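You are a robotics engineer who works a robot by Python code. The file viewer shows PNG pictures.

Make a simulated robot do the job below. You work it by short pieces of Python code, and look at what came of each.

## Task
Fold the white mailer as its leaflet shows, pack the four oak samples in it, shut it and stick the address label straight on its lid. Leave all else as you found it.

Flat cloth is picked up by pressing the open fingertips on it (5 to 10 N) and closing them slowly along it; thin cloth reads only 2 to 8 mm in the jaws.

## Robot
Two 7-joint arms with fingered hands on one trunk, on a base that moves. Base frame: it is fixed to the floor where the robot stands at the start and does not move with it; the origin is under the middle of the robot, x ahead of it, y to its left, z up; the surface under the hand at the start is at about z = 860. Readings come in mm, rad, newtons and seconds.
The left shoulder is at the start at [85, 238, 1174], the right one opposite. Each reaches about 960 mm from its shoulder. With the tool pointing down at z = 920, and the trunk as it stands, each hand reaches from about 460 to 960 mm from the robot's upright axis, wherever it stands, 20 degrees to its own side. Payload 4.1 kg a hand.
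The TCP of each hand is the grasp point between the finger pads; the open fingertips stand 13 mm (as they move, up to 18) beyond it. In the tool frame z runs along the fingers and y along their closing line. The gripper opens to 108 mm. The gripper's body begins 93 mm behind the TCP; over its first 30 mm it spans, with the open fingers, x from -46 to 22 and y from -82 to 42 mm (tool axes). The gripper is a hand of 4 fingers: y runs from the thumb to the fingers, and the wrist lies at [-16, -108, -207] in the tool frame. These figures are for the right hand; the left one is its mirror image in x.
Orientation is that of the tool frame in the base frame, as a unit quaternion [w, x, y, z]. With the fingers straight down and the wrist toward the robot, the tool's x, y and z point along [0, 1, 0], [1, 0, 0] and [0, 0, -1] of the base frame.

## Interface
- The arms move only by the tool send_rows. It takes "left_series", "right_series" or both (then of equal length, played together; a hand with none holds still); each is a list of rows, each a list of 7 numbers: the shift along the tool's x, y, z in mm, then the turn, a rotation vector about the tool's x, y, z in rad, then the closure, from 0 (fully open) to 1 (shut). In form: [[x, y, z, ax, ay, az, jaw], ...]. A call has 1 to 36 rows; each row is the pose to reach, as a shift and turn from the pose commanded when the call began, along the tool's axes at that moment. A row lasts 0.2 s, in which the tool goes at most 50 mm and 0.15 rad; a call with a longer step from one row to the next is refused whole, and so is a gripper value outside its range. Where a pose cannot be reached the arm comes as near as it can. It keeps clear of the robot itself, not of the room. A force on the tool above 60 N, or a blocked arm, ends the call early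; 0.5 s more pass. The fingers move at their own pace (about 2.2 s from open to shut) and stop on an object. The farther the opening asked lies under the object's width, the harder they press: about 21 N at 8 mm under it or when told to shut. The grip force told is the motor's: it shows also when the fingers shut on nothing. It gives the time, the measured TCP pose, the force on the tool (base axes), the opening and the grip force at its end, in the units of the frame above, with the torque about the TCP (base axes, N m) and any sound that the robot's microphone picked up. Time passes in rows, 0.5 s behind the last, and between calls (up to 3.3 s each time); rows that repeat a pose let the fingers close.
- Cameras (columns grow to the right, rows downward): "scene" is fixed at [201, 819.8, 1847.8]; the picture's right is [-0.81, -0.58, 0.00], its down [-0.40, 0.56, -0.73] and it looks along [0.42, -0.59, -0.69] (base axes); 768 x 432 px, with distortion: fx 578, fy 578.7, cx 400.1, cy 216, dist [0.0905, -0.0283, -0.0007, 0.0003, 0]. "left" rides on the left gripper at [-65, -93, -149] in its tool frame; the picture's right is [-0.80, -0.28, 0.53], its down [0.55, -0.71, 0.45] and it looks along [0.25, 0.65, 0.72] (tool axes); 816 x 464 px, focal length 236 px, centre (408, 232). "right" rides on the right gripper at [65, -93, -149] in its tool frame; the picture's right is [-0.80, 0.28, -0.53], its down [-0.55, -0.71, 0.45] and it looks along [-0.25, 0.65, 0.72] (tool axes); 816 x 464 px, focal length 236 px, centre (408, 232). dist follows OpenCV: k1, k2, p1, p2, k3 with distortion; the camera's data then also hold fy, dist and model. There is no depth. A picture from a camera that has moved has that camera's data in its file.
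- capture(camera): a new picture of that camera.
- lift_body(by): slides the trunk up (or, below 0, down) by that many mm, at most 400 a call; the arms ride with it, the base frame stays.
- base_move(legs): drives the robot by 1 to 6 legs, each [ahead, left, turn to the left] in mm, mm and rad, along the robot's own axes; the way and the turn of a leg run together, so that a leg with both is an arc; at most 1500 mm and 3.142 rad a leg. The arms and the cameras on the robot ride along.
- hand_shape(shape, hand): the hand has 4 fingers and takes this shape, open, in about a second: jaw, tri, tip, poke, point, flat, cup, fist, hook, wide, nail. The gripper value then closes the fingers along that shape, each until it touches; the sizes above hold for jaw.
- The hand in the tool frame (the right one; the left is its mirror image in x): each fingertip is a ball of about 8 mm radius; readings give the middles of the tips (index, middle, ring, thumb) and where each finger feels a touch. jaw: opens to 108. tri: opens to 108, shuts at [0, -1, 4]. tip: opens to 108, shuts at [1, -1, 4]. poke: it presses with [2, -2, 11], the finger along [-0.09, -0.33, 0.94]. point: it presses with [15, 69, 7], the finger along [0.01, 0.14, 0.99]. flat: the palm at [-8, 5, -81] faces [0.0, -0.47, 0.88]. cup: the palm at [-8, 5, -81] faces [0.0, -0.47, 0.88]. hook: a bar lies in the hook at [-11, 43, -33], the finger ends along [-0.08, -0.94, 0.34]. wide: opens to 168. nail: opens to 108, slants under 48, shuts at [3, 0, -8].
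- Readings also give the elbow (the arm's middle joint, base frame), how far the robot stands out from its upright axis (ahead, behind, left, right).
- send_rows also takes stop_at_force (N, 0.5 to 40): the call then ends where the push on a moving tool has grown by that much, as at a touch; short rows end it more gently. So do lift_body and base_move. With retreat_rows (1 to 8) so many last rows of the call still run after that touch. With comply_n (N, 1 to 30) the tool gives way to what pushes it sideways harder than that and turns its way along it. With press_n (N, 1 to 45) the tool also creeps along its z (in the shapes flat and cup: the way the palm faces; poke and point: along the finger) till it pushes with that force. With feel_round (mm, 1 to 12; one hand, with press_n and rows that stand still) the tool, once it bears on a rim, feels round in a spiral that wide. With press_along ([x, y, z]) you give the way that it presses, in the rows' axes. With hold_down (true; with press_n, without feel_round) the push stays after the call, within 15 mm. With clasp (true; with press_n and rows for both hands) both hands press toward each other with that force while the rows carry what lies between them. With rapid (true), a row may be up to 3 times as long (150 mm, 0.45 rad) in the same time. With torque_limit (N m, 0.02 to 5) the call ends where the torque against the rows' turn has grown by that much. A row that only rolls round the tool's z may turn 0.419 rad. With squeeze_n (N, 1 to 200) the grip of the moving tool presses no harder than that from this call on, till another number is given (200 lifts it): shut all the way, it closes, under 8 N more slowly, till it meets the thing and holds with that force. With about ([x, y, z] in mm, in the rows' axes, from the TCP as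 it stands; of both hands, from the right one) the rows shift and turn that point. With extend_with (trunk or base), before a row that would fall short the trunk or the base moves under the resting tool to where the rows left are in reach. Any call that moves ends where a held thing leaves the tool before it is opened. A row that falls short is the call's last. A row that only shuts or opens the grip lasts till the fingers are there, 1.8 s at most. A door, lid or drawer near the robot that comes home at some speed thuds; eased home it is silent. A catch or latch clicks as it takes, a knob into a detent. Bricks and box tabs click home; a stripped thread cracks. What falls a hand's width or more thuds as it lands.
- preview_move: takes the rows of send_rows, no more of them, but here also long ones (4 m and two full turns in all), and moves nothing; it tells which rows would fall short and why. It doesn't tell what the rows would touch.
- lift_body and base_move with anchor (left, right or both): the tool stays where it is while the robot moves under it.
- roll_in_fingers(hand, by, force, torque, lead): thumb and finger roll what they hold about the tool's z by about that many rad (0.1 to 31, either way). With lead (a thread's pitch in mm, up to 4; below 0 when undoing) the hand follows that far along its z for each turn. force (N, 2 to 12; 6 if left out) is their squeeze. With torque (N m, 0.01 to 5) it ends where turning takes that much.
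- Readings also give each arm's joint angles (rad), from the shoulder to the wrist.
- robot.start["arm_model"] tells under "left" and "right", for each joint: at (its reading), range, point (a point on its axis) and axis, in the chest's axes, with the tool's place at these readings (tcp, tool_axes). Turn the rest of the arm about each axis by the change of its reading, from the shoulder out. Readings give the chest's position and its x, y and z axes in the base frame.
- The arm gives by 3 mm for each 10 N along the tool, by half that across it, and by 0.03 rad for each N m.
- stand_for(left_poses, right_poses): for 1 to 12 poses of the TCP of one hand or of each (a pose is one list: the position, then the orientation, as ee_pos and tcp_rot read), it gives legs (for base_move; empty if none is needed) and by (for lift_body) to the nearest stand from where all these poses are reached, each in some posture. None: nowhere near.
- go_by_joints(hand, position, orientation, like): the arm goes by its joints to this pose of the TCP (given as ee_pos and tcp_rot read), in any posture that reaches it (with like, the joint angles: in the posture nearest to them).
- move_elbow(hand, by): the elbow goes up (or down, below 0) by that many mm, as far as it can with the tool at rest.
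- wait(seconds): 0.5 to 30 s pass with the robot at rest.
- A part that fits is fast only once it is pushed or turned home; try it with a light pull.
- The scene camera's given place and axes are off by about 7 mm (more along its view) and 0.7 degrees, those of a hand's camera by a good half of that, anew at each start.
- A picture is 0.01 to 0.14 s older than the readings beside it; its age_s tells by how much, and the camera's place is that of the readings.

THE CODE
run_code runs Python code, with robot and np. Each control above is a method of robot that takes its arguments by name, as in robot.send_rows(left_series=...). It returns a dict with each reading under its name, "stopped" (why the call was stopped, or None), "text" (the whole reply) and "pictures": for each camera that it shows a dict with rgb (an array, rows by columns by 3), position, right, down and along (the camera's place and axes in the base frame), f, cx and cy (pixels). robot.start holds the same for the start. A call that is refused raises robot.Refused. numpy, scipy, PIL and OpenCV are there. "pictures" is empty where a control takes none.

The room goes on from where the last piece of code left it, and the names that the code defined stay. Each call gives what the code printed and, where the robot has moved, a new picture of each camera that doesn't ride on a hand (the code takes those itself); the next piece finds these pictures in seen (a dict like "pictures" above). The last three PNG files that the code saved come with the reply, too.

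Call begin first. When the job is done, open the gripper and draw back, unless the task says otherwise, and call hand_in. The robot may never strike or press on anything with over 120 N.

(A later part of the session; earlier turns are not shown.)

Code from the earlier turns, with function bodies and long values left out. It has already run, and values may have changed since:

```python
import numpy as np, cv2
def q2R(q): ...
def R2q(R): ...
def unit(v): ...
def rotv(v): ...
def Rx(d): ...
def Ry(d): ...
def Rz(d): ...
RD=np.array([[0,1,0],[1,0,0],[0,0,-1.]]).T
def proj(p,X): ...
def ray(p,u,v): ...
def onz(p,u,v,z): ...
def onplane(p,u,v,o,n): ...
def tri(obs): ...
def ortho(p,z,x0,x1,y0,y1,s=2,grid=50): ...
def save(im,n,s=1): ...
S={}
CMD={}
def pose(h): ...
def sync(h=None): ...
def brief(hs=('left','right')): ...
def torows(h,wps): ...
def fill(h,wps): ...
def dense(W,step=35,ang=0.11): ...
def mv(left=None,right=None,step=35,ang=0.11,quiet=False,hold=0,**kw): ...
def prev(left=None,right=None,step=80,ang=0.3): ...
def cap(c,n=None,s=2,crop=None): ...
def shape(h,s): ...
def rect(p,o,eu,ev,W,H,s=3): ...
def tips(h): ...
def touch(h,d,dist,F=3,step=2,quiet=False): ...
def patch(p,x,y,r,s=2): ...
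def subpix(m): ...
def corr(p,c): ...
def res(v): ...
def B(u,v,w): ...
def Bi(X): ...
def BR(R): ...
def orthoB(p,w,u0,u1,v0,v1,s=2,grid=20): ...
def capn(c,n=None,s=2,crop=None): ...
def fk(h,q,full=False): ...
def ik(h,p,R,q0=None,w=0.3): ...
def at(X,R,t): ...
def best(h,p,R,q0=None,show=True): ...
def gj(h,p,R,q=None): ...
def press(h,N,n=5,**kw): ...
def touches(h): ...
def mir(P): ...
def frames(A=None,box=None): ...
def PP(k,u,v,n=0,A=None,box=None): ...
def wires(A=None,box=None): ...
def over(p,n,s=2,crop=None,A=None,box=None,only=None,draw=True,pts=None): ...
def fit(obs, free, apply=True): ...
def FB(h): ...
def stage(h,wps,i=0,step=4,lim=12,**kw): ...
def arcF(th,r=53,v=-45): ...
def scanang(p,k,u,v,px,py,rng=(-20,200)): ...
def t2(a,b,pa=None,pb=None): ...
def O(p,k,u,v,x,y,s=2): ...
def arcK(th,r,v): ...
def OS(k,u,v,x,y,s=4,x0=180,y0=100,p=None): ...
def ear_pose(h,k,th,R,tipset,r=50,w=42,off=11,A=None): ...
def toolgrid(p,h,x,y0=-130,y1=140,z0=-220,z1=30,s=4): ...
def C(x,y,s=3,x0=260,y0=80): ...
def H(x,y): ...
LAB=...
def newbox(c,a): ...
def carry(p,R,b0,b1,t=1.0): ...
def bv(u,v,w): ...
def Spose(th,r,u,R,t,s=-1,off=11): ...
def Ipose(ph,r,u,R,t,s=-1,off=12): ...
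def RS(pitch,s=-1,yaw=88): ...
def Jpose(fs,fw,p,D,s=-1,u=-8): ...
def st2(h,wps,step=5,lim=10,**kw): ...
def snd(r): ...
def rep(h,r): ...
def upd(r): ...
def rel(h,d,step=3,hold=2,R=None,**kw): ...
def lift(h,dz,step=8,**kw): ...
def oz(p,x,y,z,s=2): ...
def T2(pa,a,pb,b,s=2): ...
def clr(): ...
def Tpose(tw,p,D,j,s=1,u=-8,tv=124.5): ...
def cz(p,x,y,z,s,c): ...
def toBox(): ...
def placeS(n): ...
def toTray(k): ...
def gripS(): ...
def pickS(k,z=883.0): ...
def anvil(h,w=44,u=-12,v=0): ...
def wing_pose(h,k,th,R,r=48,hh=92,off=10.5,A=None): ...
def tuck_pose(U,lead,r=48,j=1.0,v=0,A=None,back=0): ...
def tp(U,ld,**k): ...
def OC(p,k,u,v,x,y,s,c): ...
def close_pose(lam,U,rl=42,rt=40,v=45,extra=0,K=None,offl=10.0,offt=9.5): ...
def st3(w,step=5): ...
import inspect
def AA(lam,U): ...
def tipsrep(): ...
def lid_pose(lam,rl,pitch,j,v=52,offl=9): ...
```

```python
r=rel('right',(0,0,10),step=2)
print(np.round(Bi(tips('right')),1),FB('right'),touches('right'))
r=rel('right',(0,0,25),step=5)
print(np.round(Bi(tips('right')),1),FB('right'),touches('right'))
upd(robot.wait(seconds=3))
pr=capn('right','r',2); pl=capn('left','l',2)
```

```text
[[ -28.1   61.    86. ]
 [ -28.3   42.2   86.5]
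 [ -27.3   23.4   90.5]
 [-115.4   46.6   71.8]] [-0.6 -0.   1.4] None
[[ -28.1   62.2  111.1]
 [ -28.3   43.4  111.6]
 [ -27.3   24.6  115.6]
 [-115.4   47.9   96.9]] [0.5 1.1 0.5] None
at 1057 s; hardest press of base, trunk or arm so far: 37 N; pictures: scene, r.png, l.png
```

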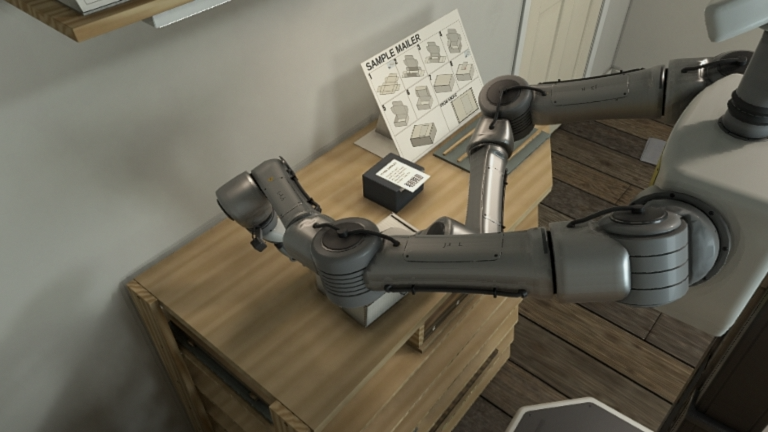

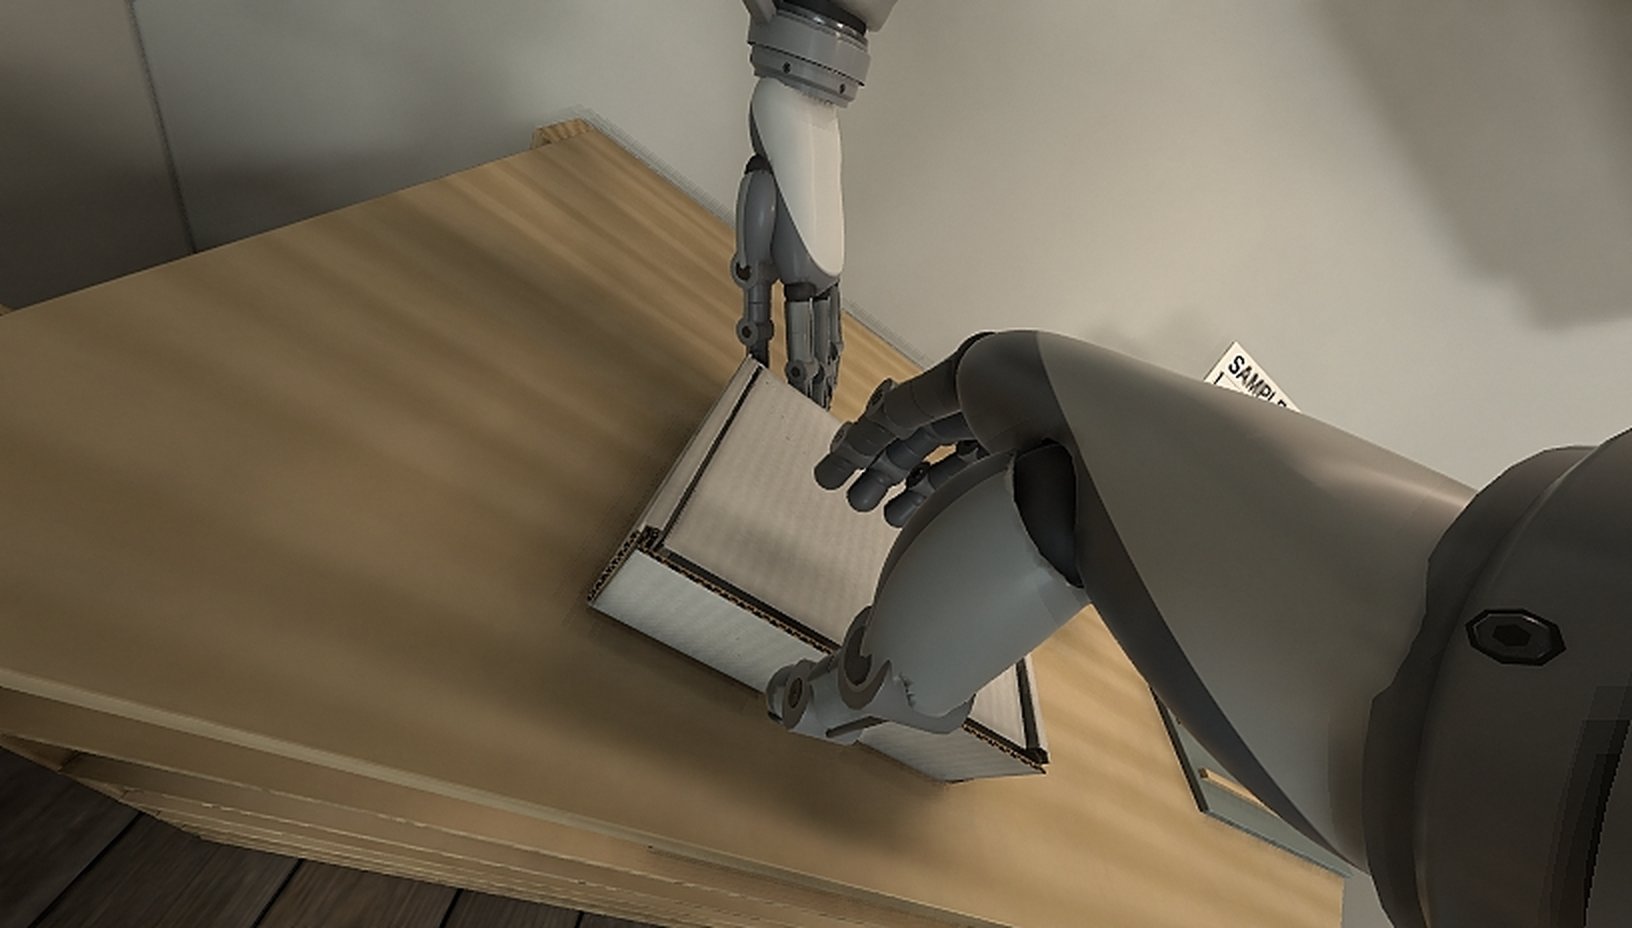

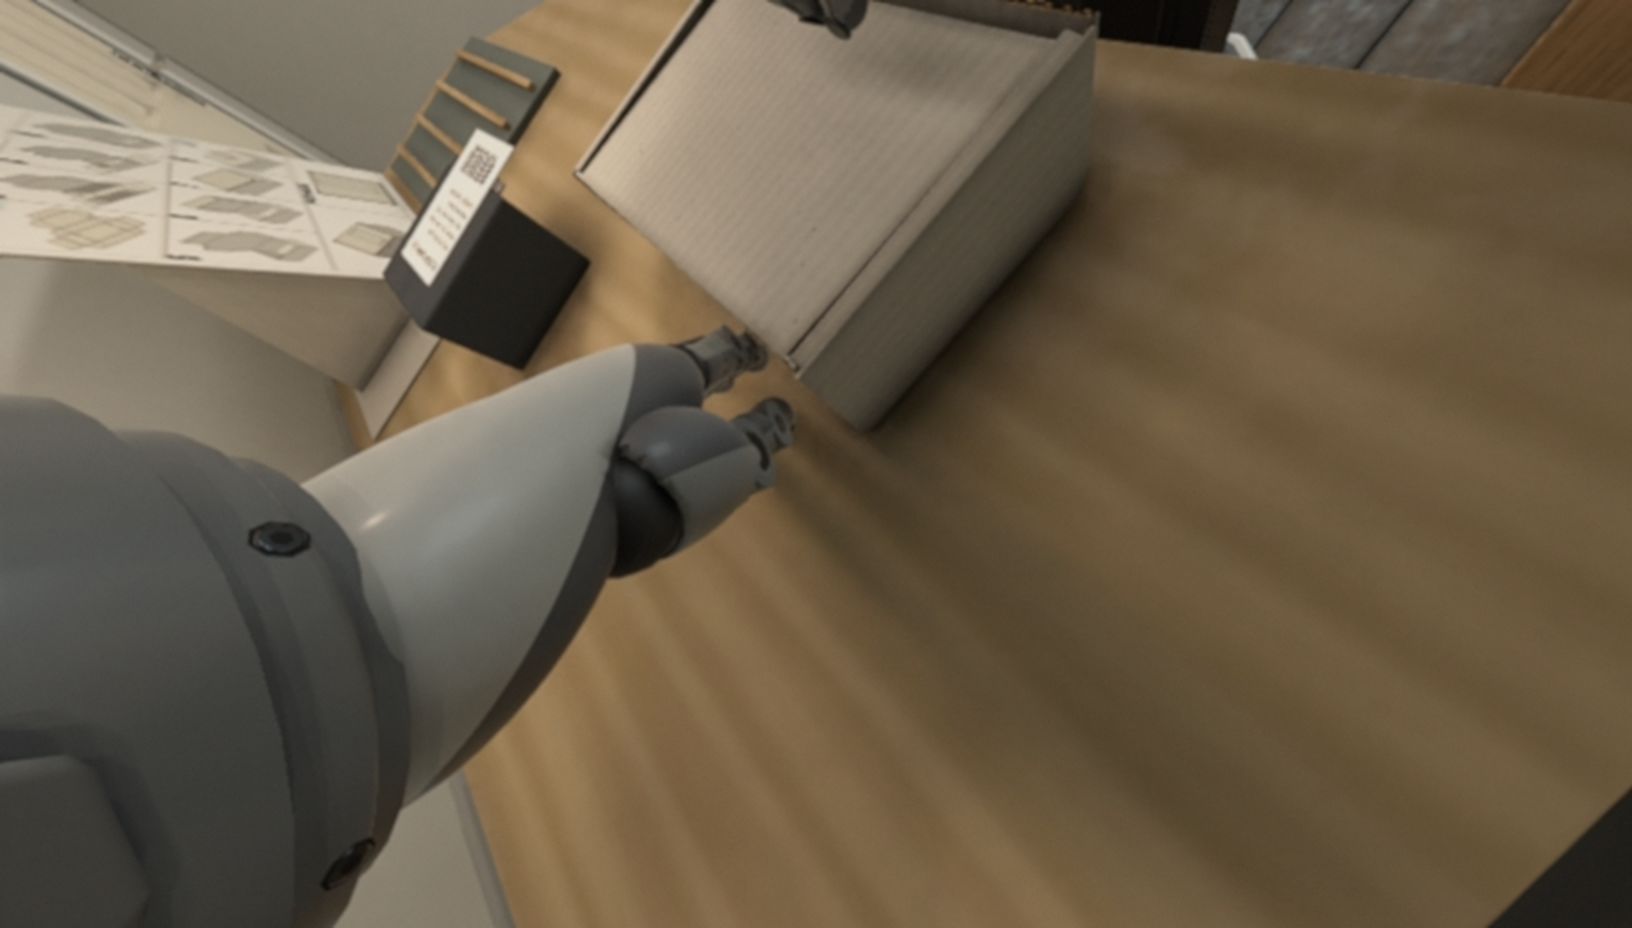

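```python
p,R=CMD['left']
r=mv(left=[(p+bv(15,10,0),R),(p+bv(20,30,110),R)],step=15,quiet=True,hold=1)
print(r['stopped'],S['left_elbow'],S['left_ee_pos'],S['left_joint angles'])
r=rel('right',(0,0,70),step=20,hold=1)
print(r['stopped'],S['right_elbow'],S['chest position'])
p,R=CMD['left']
w=[(np.array([850,420,1040.]),R)]
r=prev(left=w); print(r['text'][:400])
```

```text
None [574.6, 396.6, 1288.4] [889.5, 315.6, 1012.7] [1.332, 0.771, -1.203, 0.922, 1.888, -1.525, -1.607]
None [589.3, -101.1, 1312.1] [145.8, 2.0, 1300.0]
every row is in reach
left fingertips at the last pose, as now bent (base frame): [[794.0, 328.0, 1037.0], [811.0, 309.0, 1029.0], [837.0, 307.0, 1037.0], [812.0, 371.0, 1055.0]]
every row is in reach
left fingertips at the last pose, as now bent (base frame): [[794.0, 328.0, 1037.0], [811.0, 309.0, 1029.0], [837.0, 307.0, 1037.0], [812.0, 371.0, 1055.0]]
at 1061 s; hardest press of base, trunk or arm so far: 37 N; pictures: scene
```

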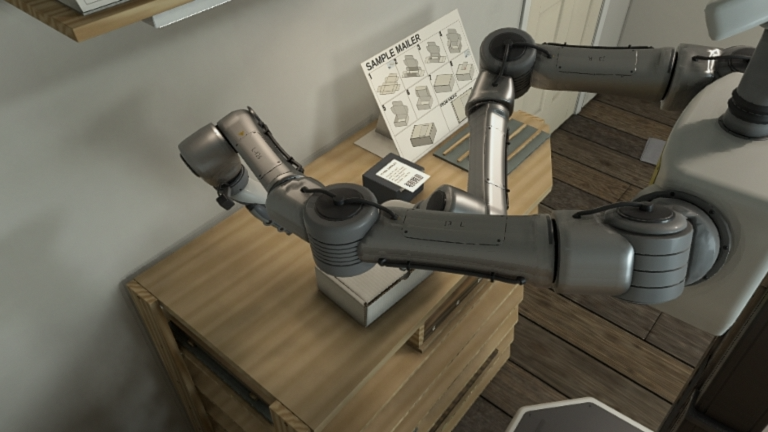

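```python
r=mv(left=[(np.array([850,420,1040.]),CMD['left'][1])],quiet=True,hold=1)
print(r['stopped'],S['left_elbow'])
w=[(np.array([690,-100,1060.]),Rz(-12)@Ry(-30)@RD,0.6),(np.array([720,-420,1050.]),Rz(-20)@Ry(-50)@RD,0.8),(np.array([790,-600,1010.]),Rz(-20)@Ry(-55)@RD,0.8)]
r=prev(right=w)
if 'every row' in r['text']:
    r=mv(right=w,quiet=True,hold=2); print(r['stopped'],S['right_elbow'])
    pr=capn('right','leaf',2)
```

```text
None [534.0, 467.3, 1303.6]
every row is in reach
right fingertips at the last pose, as now bent (base frame): [[818.0, -602.0, 1046.0], [812.0, -620.0, 1046.0], [803.0, -636.0, 1049.0], [765.0, -598.0, 974.0]]
None [369.5, -591.8, 1312.9]
at 1069 s; hardest press of base, trunk or arm so far: 37 N; pictures: scene, leaf.png
```

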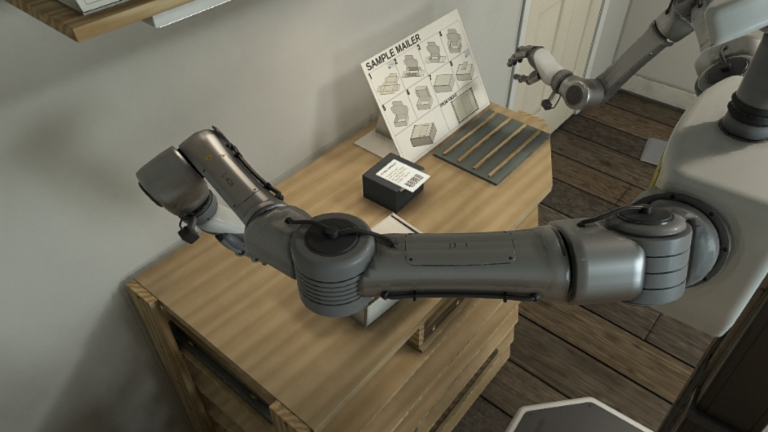

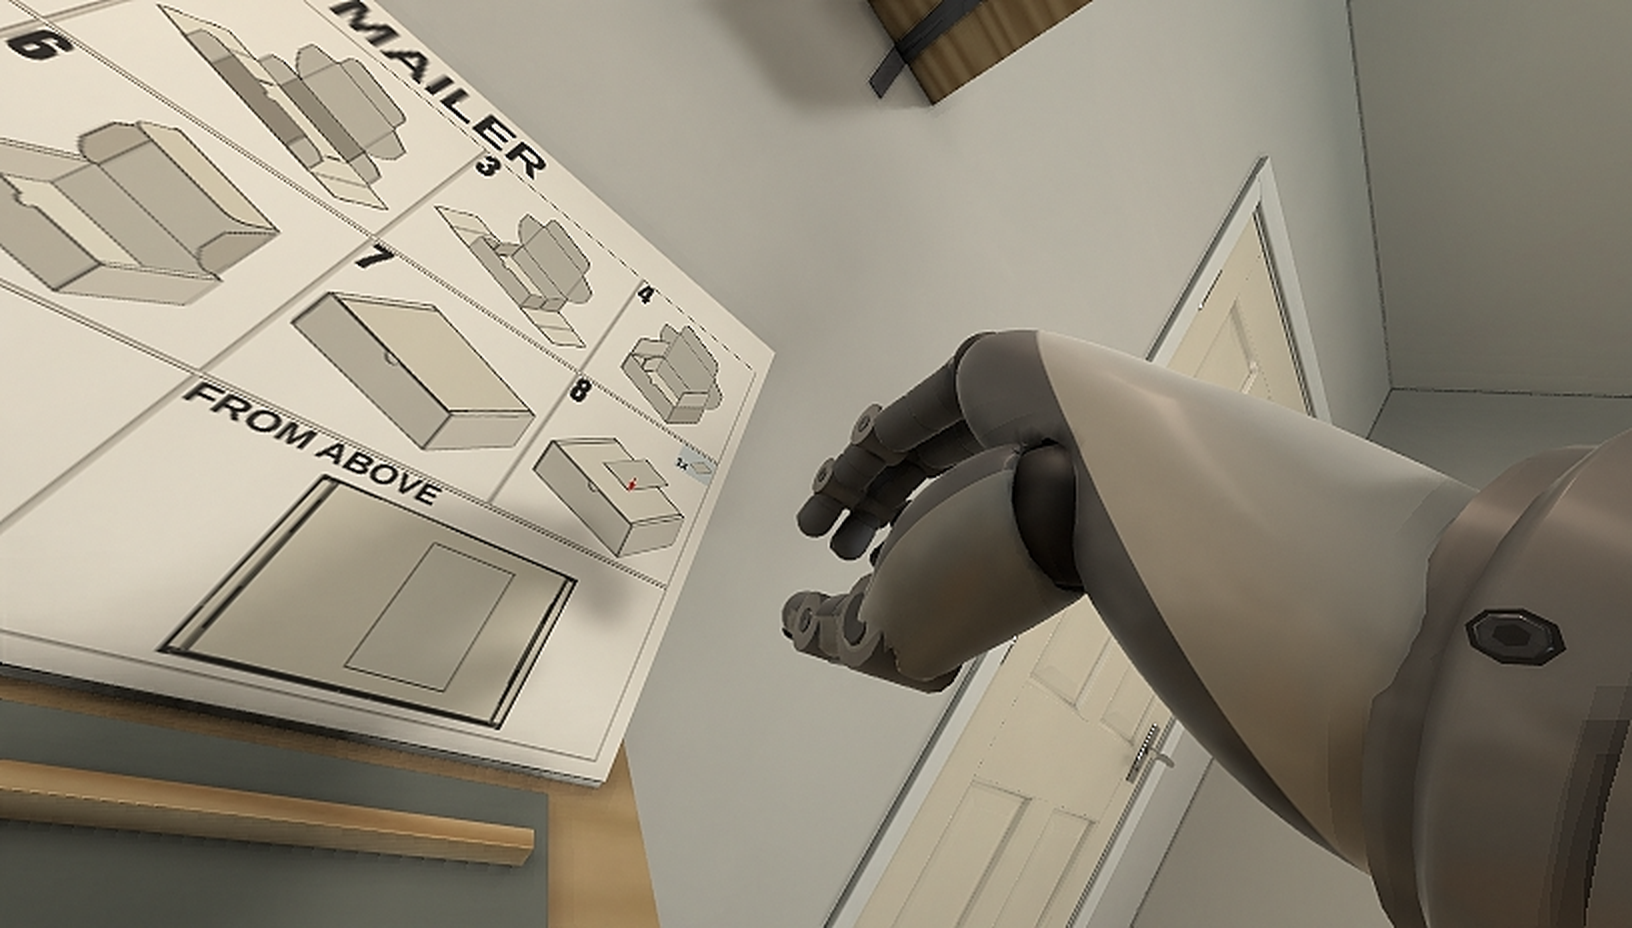

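```python
import cv2
from PIL import Image
src=np.float32([[327,476],[577,579],[500,727],[159,652]]); dst=np.float32([[77,119],[77,-119],[-77,-119],[-77,119]])
H=cv2.getPerspectiveTransform(src,dst)
L4=cv2.perspectiveTransform(np.float32([[[433,543],[515,574],[444,691],[345,666]]]),H)[0]
print(np.round(L4,1), L4.mean(0))
img=np.array(Image.fromarray(pr['rgb']).resize((1632,928),Image.LANCZOS))
d2=np.float32([[100,100],[100+238*4,100],[100+238*4,100+154*4],[100,100+154*4]])
out=cv2.warpPerspective(img,cv2.getPerspectiveTransform(src,d2),(1152,816),flags=cv2.INTER_CUBIC)
Image.fromarray(out).save('rect.png')
Image.fromarray(pr['rgb'][170:300,130:380]).resize((1500,780),Image.LANCZOS).save('p78.png')
```

```text
[[ 56.9  20.6]
 [ 57.7 -58.6]
 [-59.2 -58.1]
 [-58.6  19.3]] [ -0.7853422 -19.216719 ]
at 1069 s; hardest press of base, trunk or arm so far: 37 N; pictures: rect.png, p78.png
```

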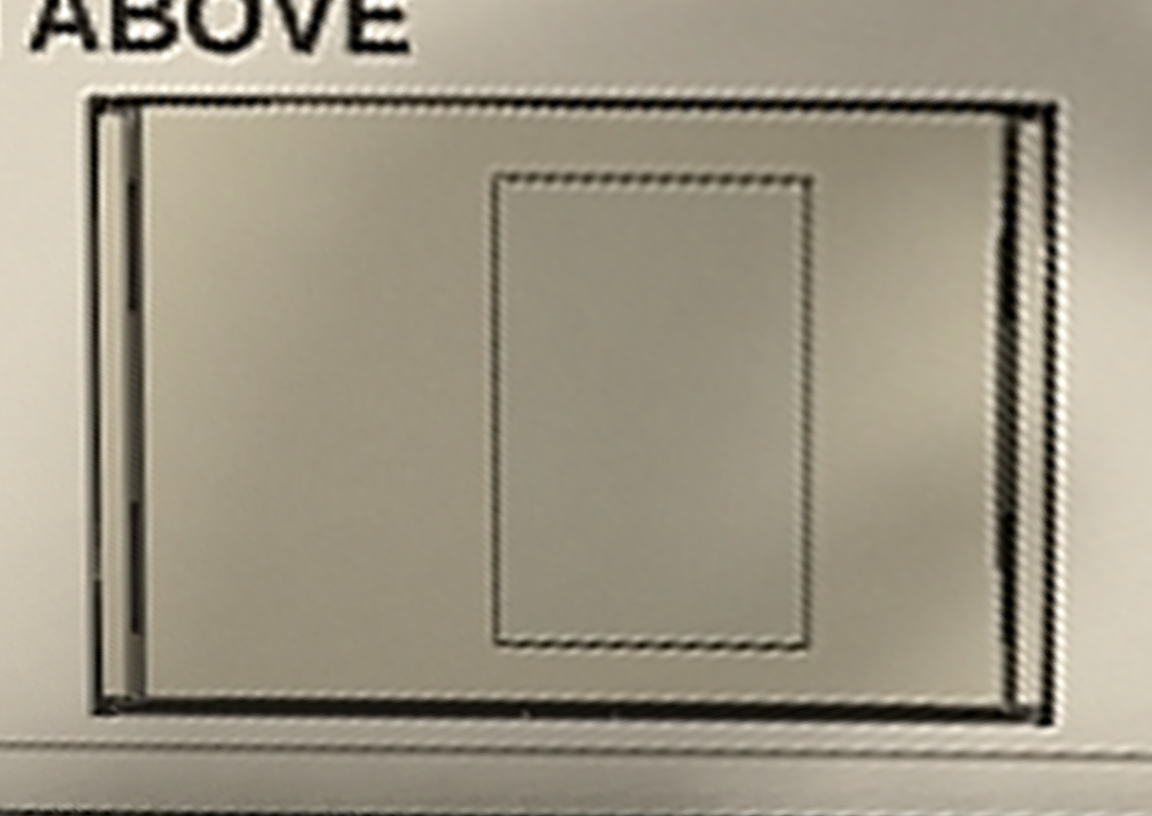

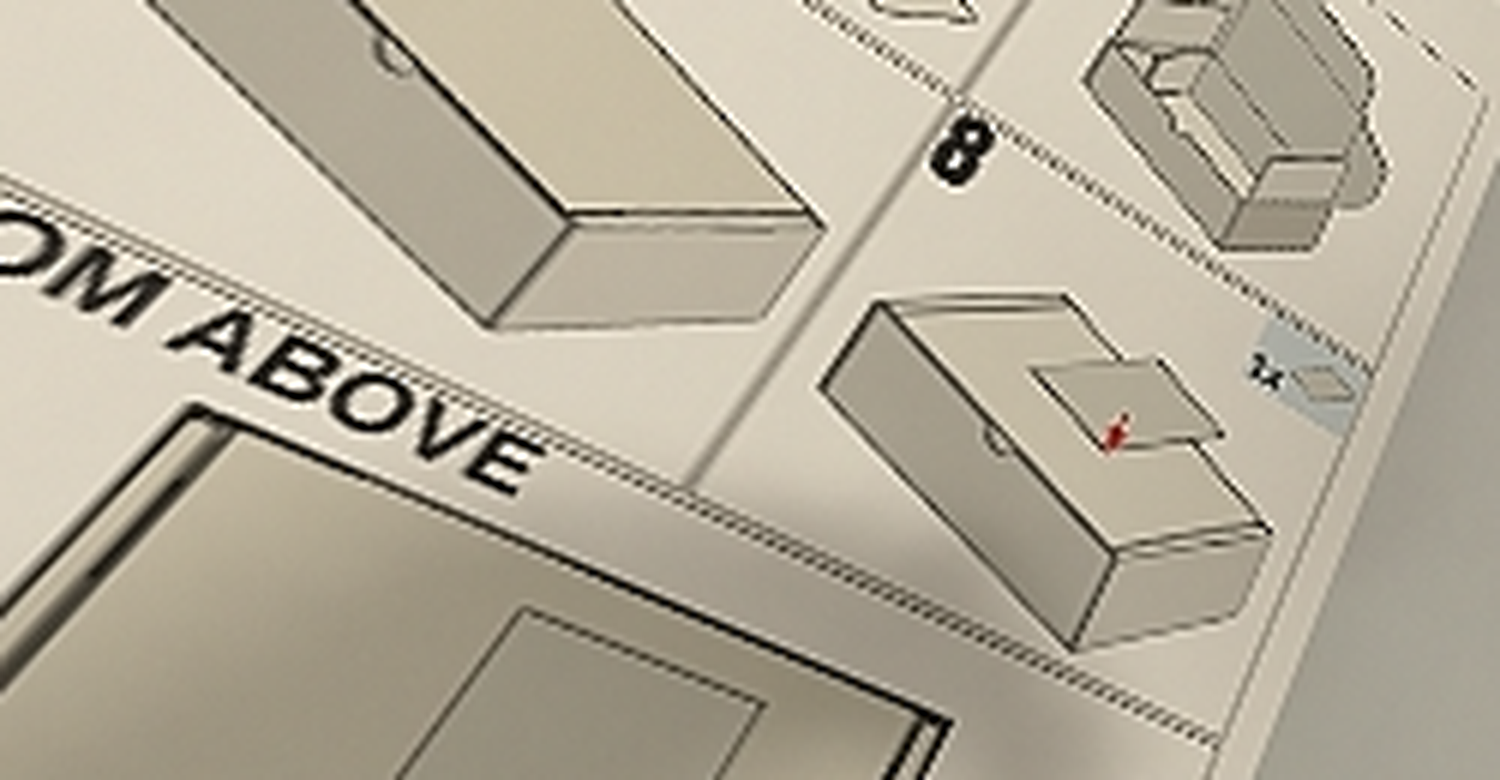

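```python
w=[(np.array([700,-420,1050.]),Rz(-15)@Ry(-50)@RD,0.8),(np.array([720,-200,1030.]),Rz(-5)@Ry(-40)@RD,0.7)]
r=prev(right=w)
if 'every row' in r['text']:
    r=mv(right=w,quiet=True,hold=2); print(r['stopped'],S['right_elbow'])
    pa=capn('right','la',2)
w=[(np.array([750,-200,975.]),Rz(-5)@Ry(-62)@RD,0.7)]
r=prev(right=w)
if 'every row' in r['text']:
    r=mv(right=w,quiet=True,hold=2,step=15); print(r['stopped'],S['right_elbow'],S['right_joint angles'])
    pb=capn('right','lb',2)
```

```text
every row is in reach
right fingertips at the last pose, as now bent (base frame): [[737.0, -193.0, 1038.0], [736.0, -211.0, 1038.0], [732.0, -228.0, 1041.0], [706.0, -200.0, 1014.0]]
None [502.6, -501.6, 1258.0]
every row is in reach
right fingertips at the last pose, as now bent (base frame): [[765.0, -192.0, 993.0], [764.0, -210.0, 994.0], [759.0, -227.0, 996.0], [741.0, -201.0, 952.0]]
None [500.5, -468.2, 1168.1] [0.99, 0.864, -1.977, 1.881, -0.815, -1.772, 2.297]
at 1074 s; hardest press of base, trunk or arm so far: 37 N; pictures: scene, la.png, lb.png
```

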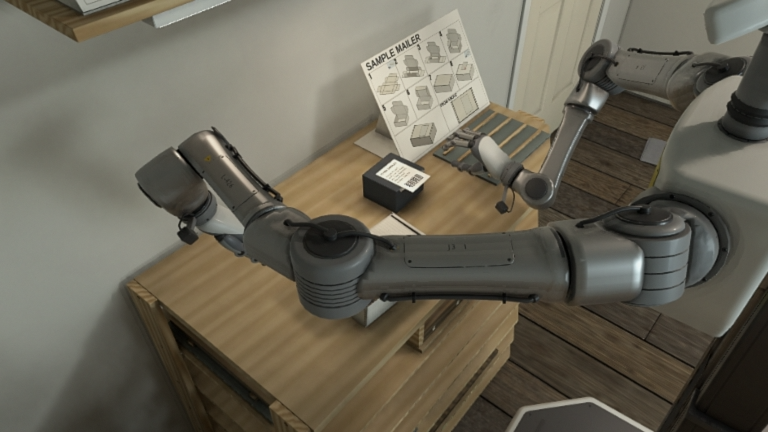

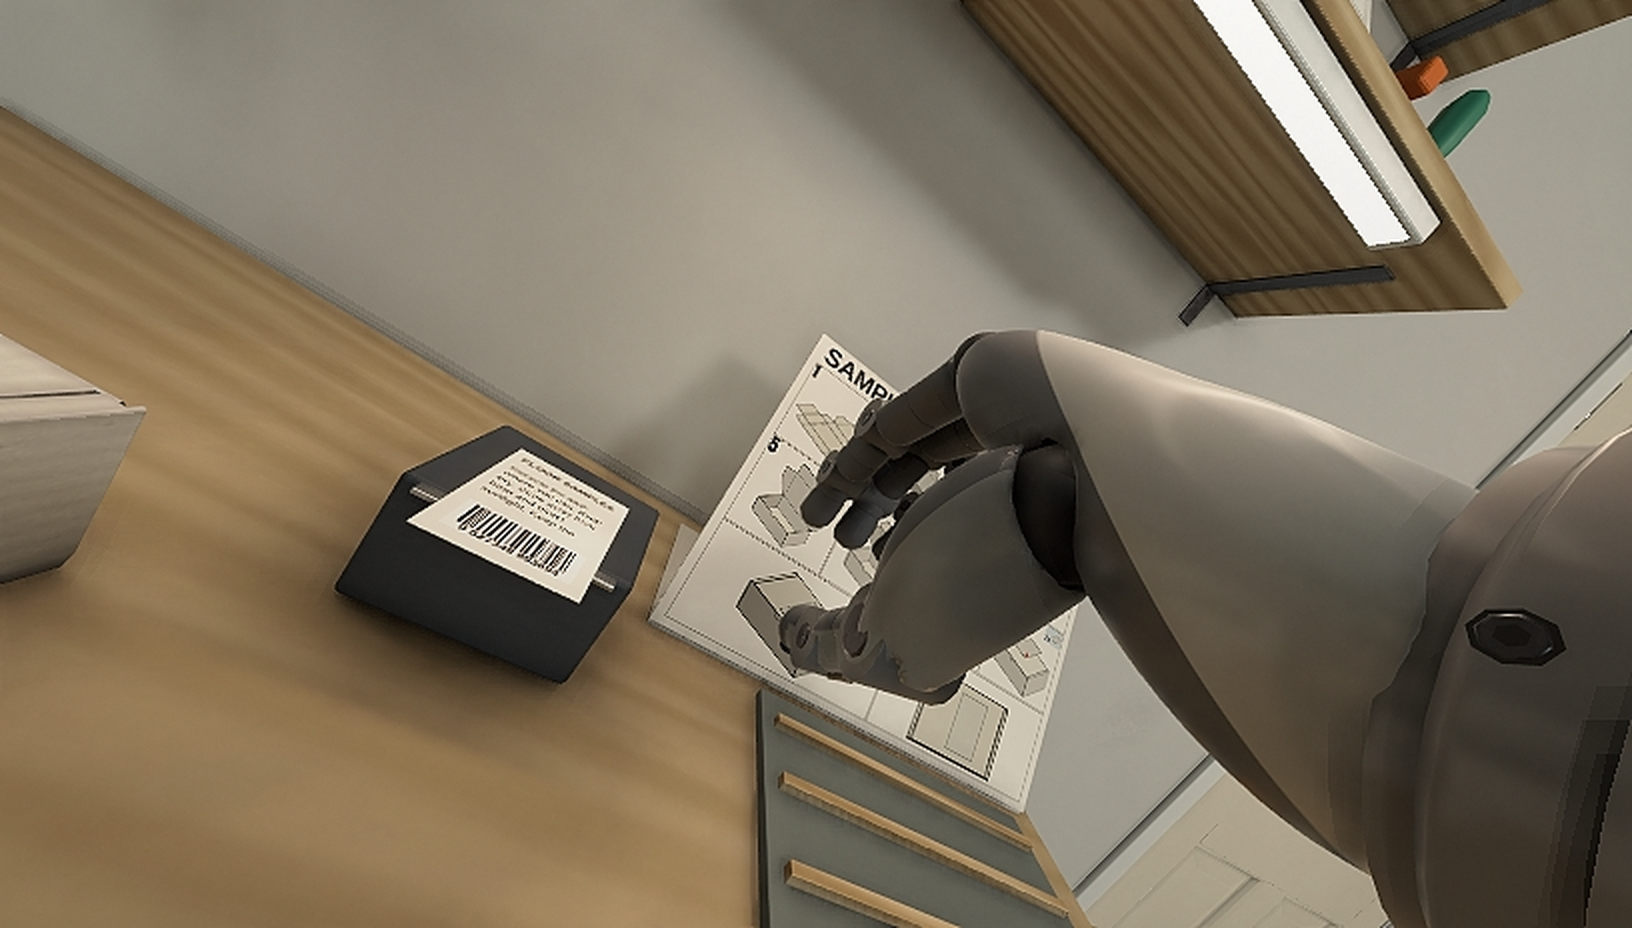

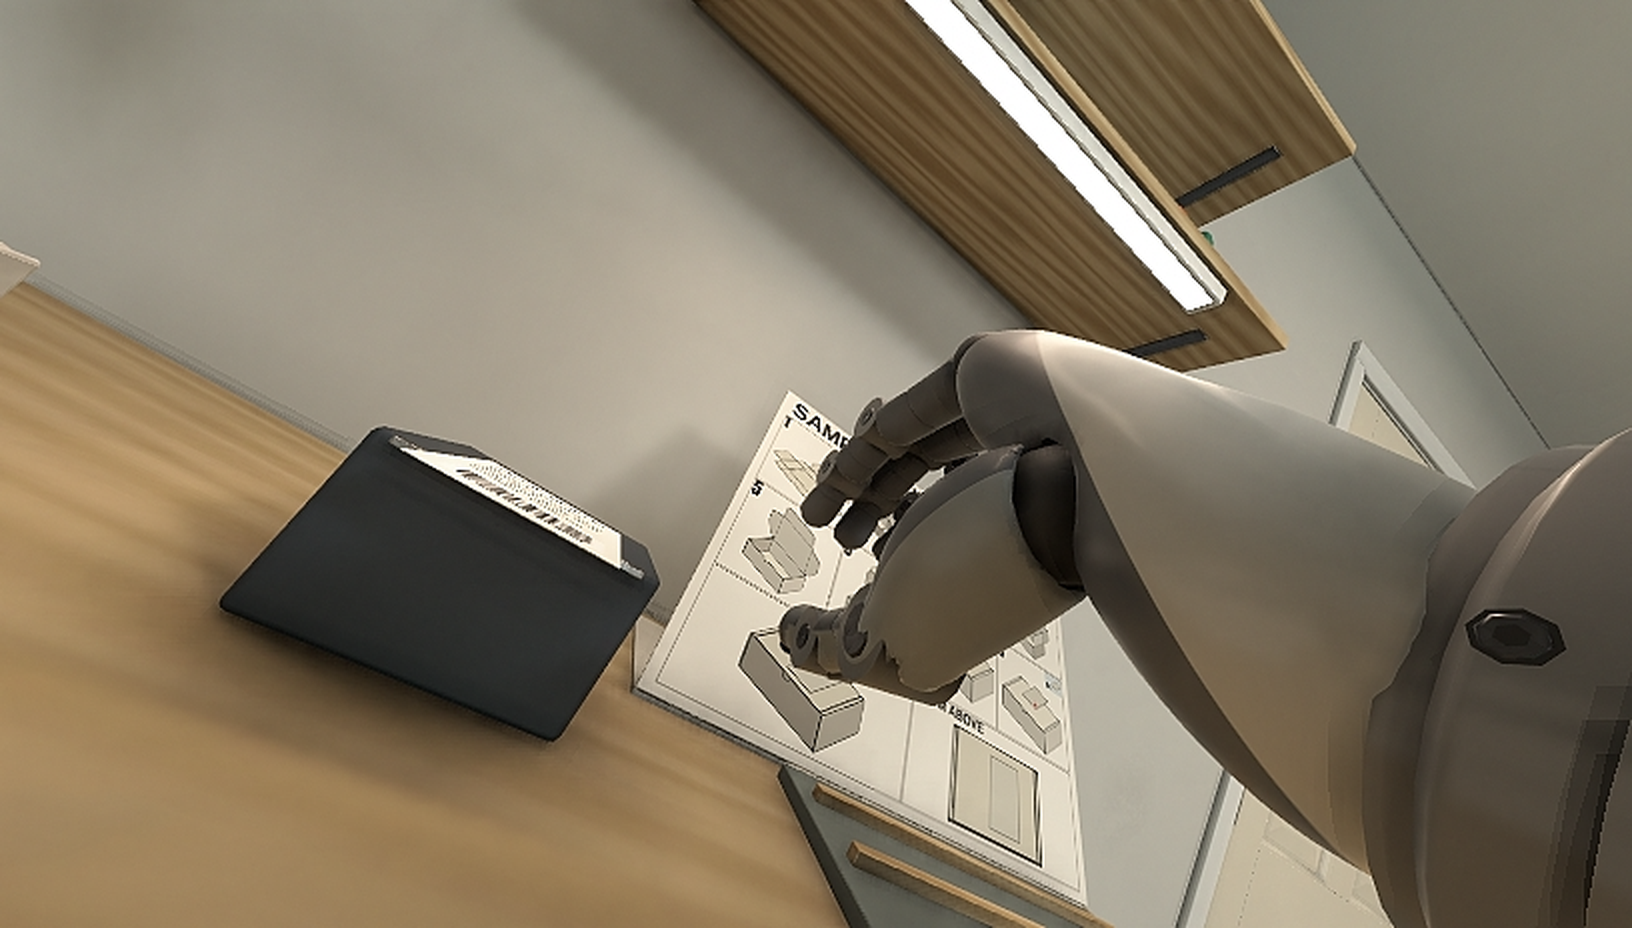

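```python
Image.fromarray(pa['rgb'][205:320,180:340]).resize((1280,920),Image.LANCZOS).save('za.png')
Image.fromarray(pb['rgb'][205:320,180:340]).resize((1280,920),Image.LANCZOS).save('zb.png')
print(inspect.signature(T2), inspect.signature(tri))
for n,a,b in [('FL',(407,522),(401,447)),('FR',(581,603),(619,568)),('BR',(628,506),(621,535)),('BL',(523,448),(492,462))]:
    print(n,T2(pa,a,pb,b))
print(LAB)
```

```text
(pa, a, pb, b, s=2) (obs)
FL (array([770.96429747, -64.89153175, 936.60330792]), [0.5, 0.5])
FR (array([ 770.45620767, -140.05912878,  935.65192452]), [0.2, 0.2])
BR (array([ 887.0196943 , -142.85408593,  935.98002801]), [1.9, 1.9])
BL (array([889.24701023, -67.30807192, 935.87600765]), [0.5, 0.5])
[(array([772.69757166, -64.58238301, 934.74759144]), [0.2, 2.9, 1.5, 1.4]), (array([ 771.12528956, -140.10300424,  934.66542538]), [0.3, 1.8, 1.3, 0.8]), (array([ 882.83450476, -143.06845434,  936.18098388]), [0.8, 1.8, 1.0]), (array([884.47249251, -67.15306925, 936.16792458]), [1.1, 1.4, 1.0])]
at 1074 s; hardest press of base, trunk or arm so far: 37 N; pictures: za.png, zb.png
```

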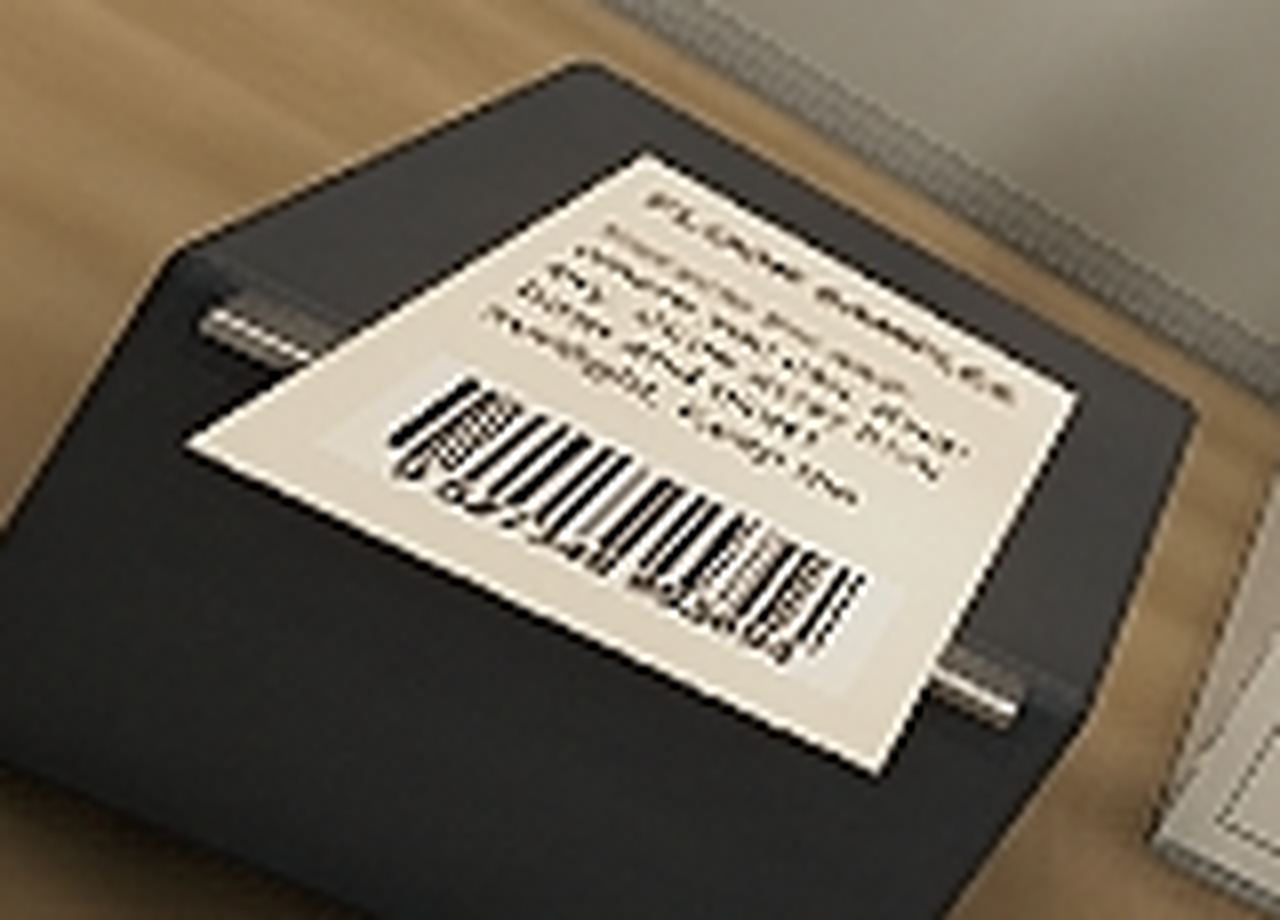

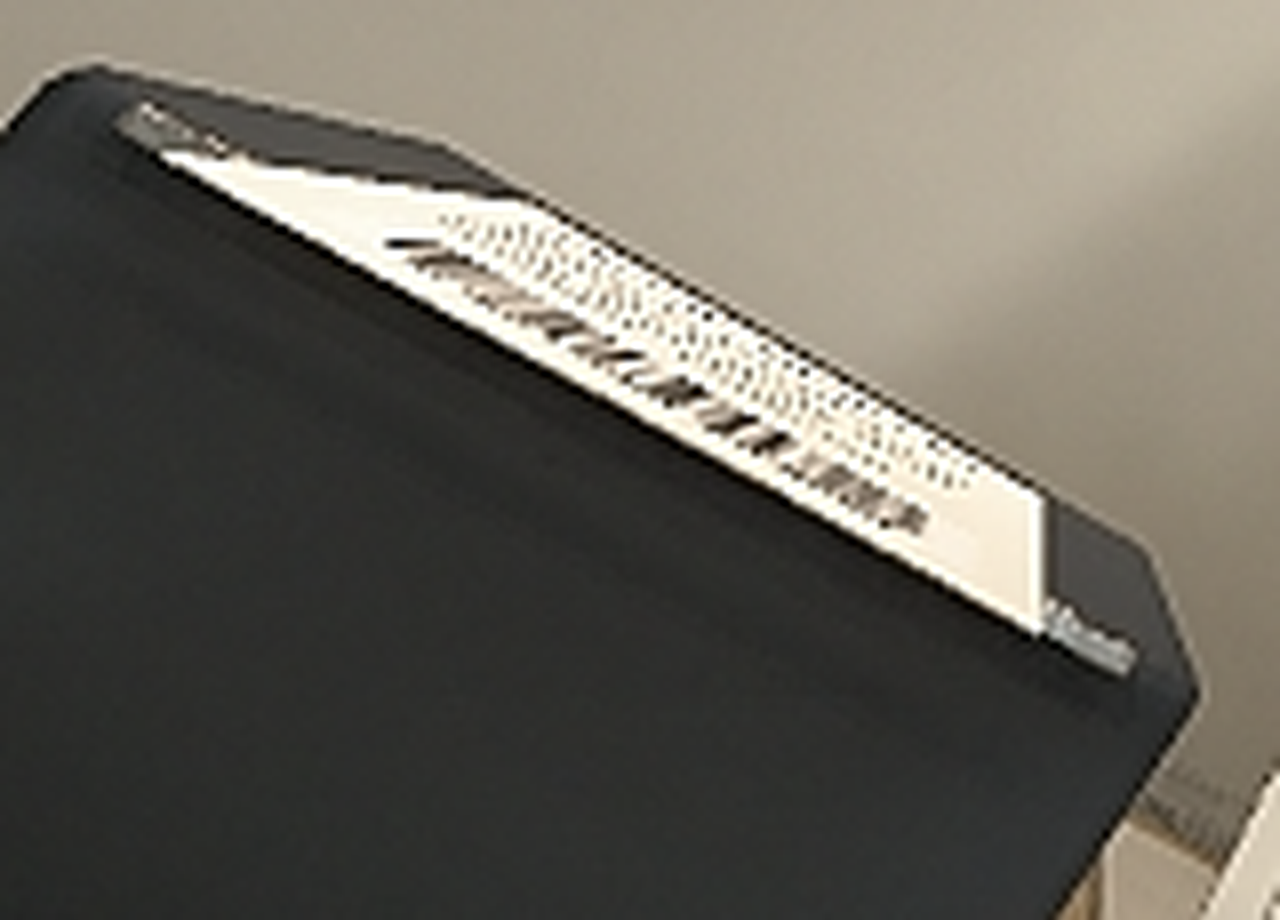

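```python
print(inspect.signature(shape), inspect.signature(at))
shape('right','tri') if list(inspect.signature(shape).parameters)[0] in('h','hand') else shape('tri','right')
print(S['right_shape'],S['right_fingertips'])
p,R=CMD['right']
for j in (0.65,0.85,1.0,0.65):
    r=mv(right=[(p,R,j)],hold=5,quiet=True)
    print(j,S['right_width'],S['right_fingertips'])
pr=capn('right','r',2)
```

```text
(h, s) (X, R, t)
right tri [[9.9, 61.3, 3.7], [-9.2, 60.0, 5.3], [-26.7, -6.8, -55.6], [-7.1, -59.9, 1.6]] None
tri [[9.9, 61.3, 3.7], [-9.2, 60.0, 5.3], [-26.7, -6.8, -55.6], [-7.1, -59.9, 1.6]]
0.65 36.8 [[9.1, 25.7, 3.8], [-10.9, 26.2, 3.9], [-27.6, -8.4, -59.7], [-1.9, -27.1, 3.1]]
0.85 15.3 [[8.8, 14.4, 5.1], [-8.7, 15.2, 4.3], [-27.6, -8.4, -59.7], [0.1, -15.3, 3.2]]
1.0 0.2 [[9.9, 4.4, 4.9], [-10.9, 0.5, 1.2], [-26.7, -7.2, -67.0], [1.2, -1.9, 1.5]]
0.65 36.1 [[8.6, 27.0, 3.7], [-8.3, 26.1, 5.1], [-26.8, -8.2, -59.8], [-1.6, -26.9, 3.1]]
at 1083 s; hardest press of base, trunk or arm so far: 37 N; pictures: scene, r.png
```

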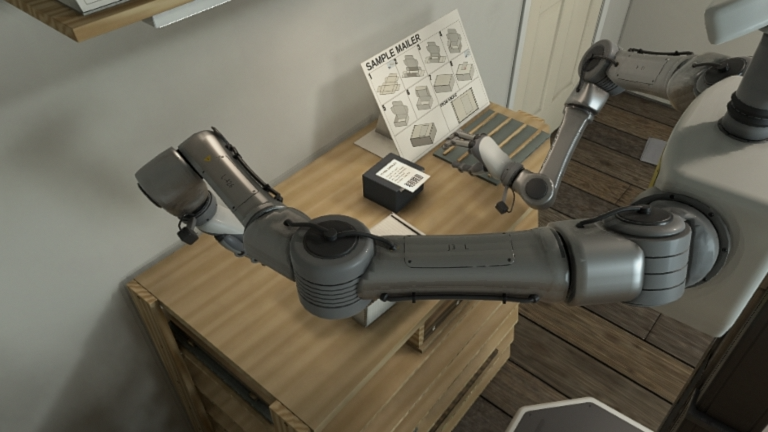

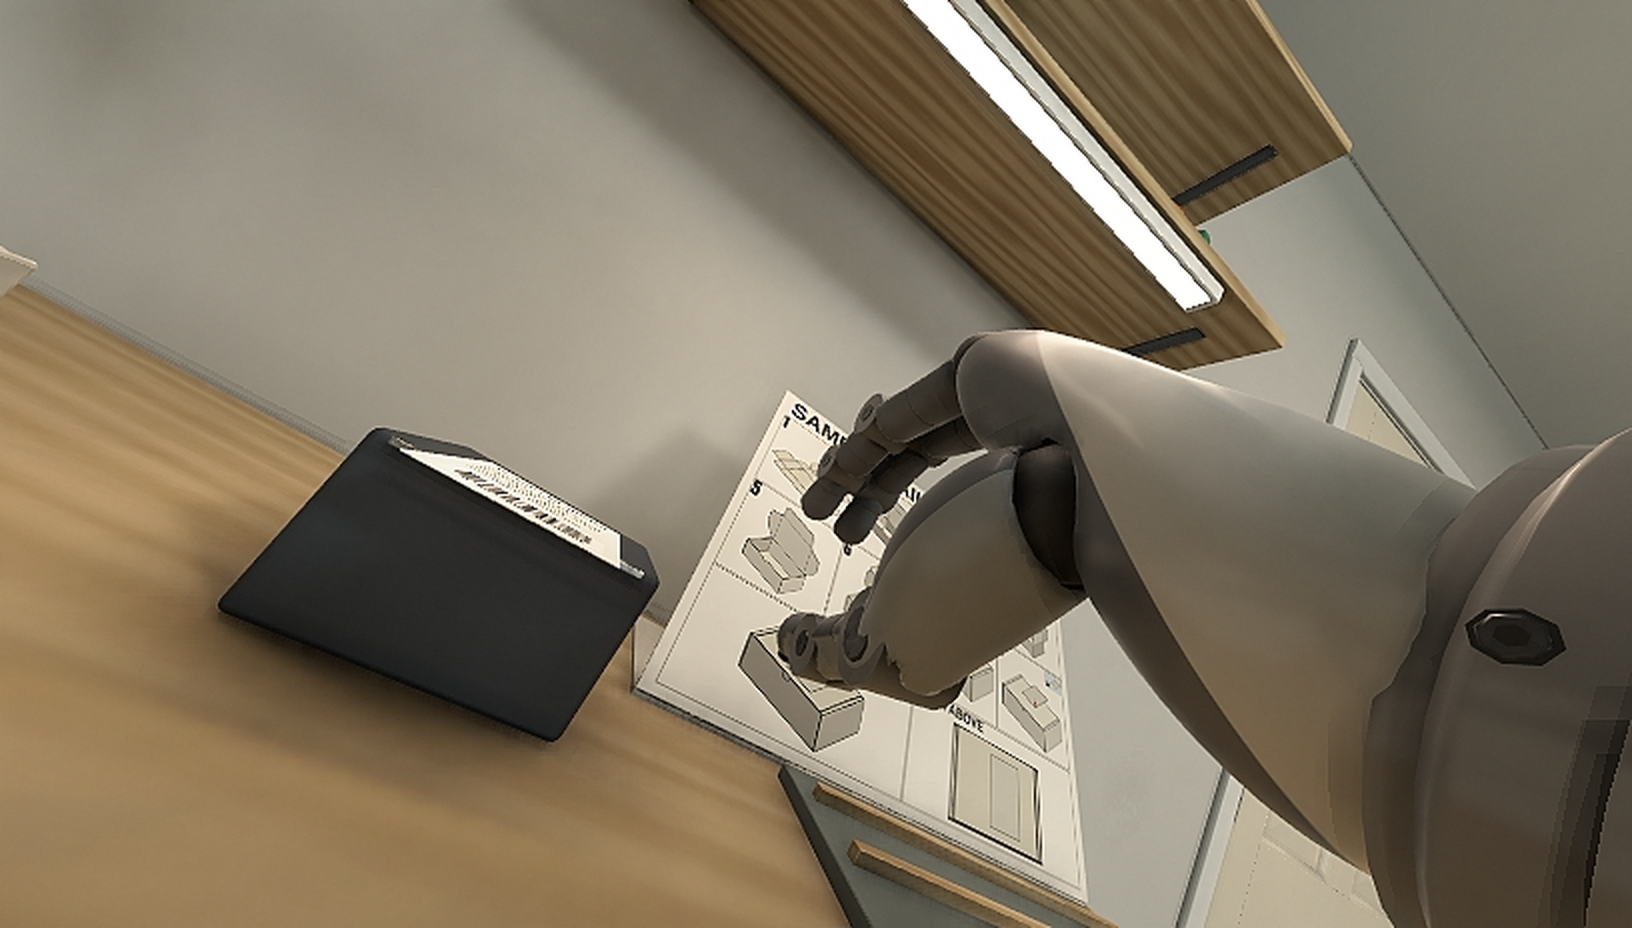

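```python
RL=Rz(-1.4)@Ry(-67)@RD
XL=np.array([787,-102.8,936.0])
PL=XL-RL@np.array([0,0,3.5])
w=[(np.array([735,-150,960.]),RL,0.65),(PL+np.array([-45,0,0]),RL,0.65)]
r=prev(right=w+[(PL,RL,0.65)])
if 'every row' in r['text']:
    r=mv(right=w,quiet=True,hold=2,step=12); print(r['stopped'],S['right_elbow'],S['right_joint angles'],S['right_force'])
    pr=capn('right','r',2); ps=capn('scene','s',3,(300,100,650,300))
```

```text
every row is in reach
right fingertips at the last pose, as now bent (base frame): [[800.0, -94.0, 960.0], [800.0, -112.0, 958.0], [727.0, -128.0, 953.0], [778.0, -105.0, 911.0]]
None [489.9, -404.6, 1078.2] [0.819, 0.627, -1.801, 1.662, -0.99, -1.723, 2.175] [-0.1, -0.5, -1.0]
at 1086 s; hardest press of base, trunk or arm so far: 37 N; pictures: scene, r.png, s.png
```

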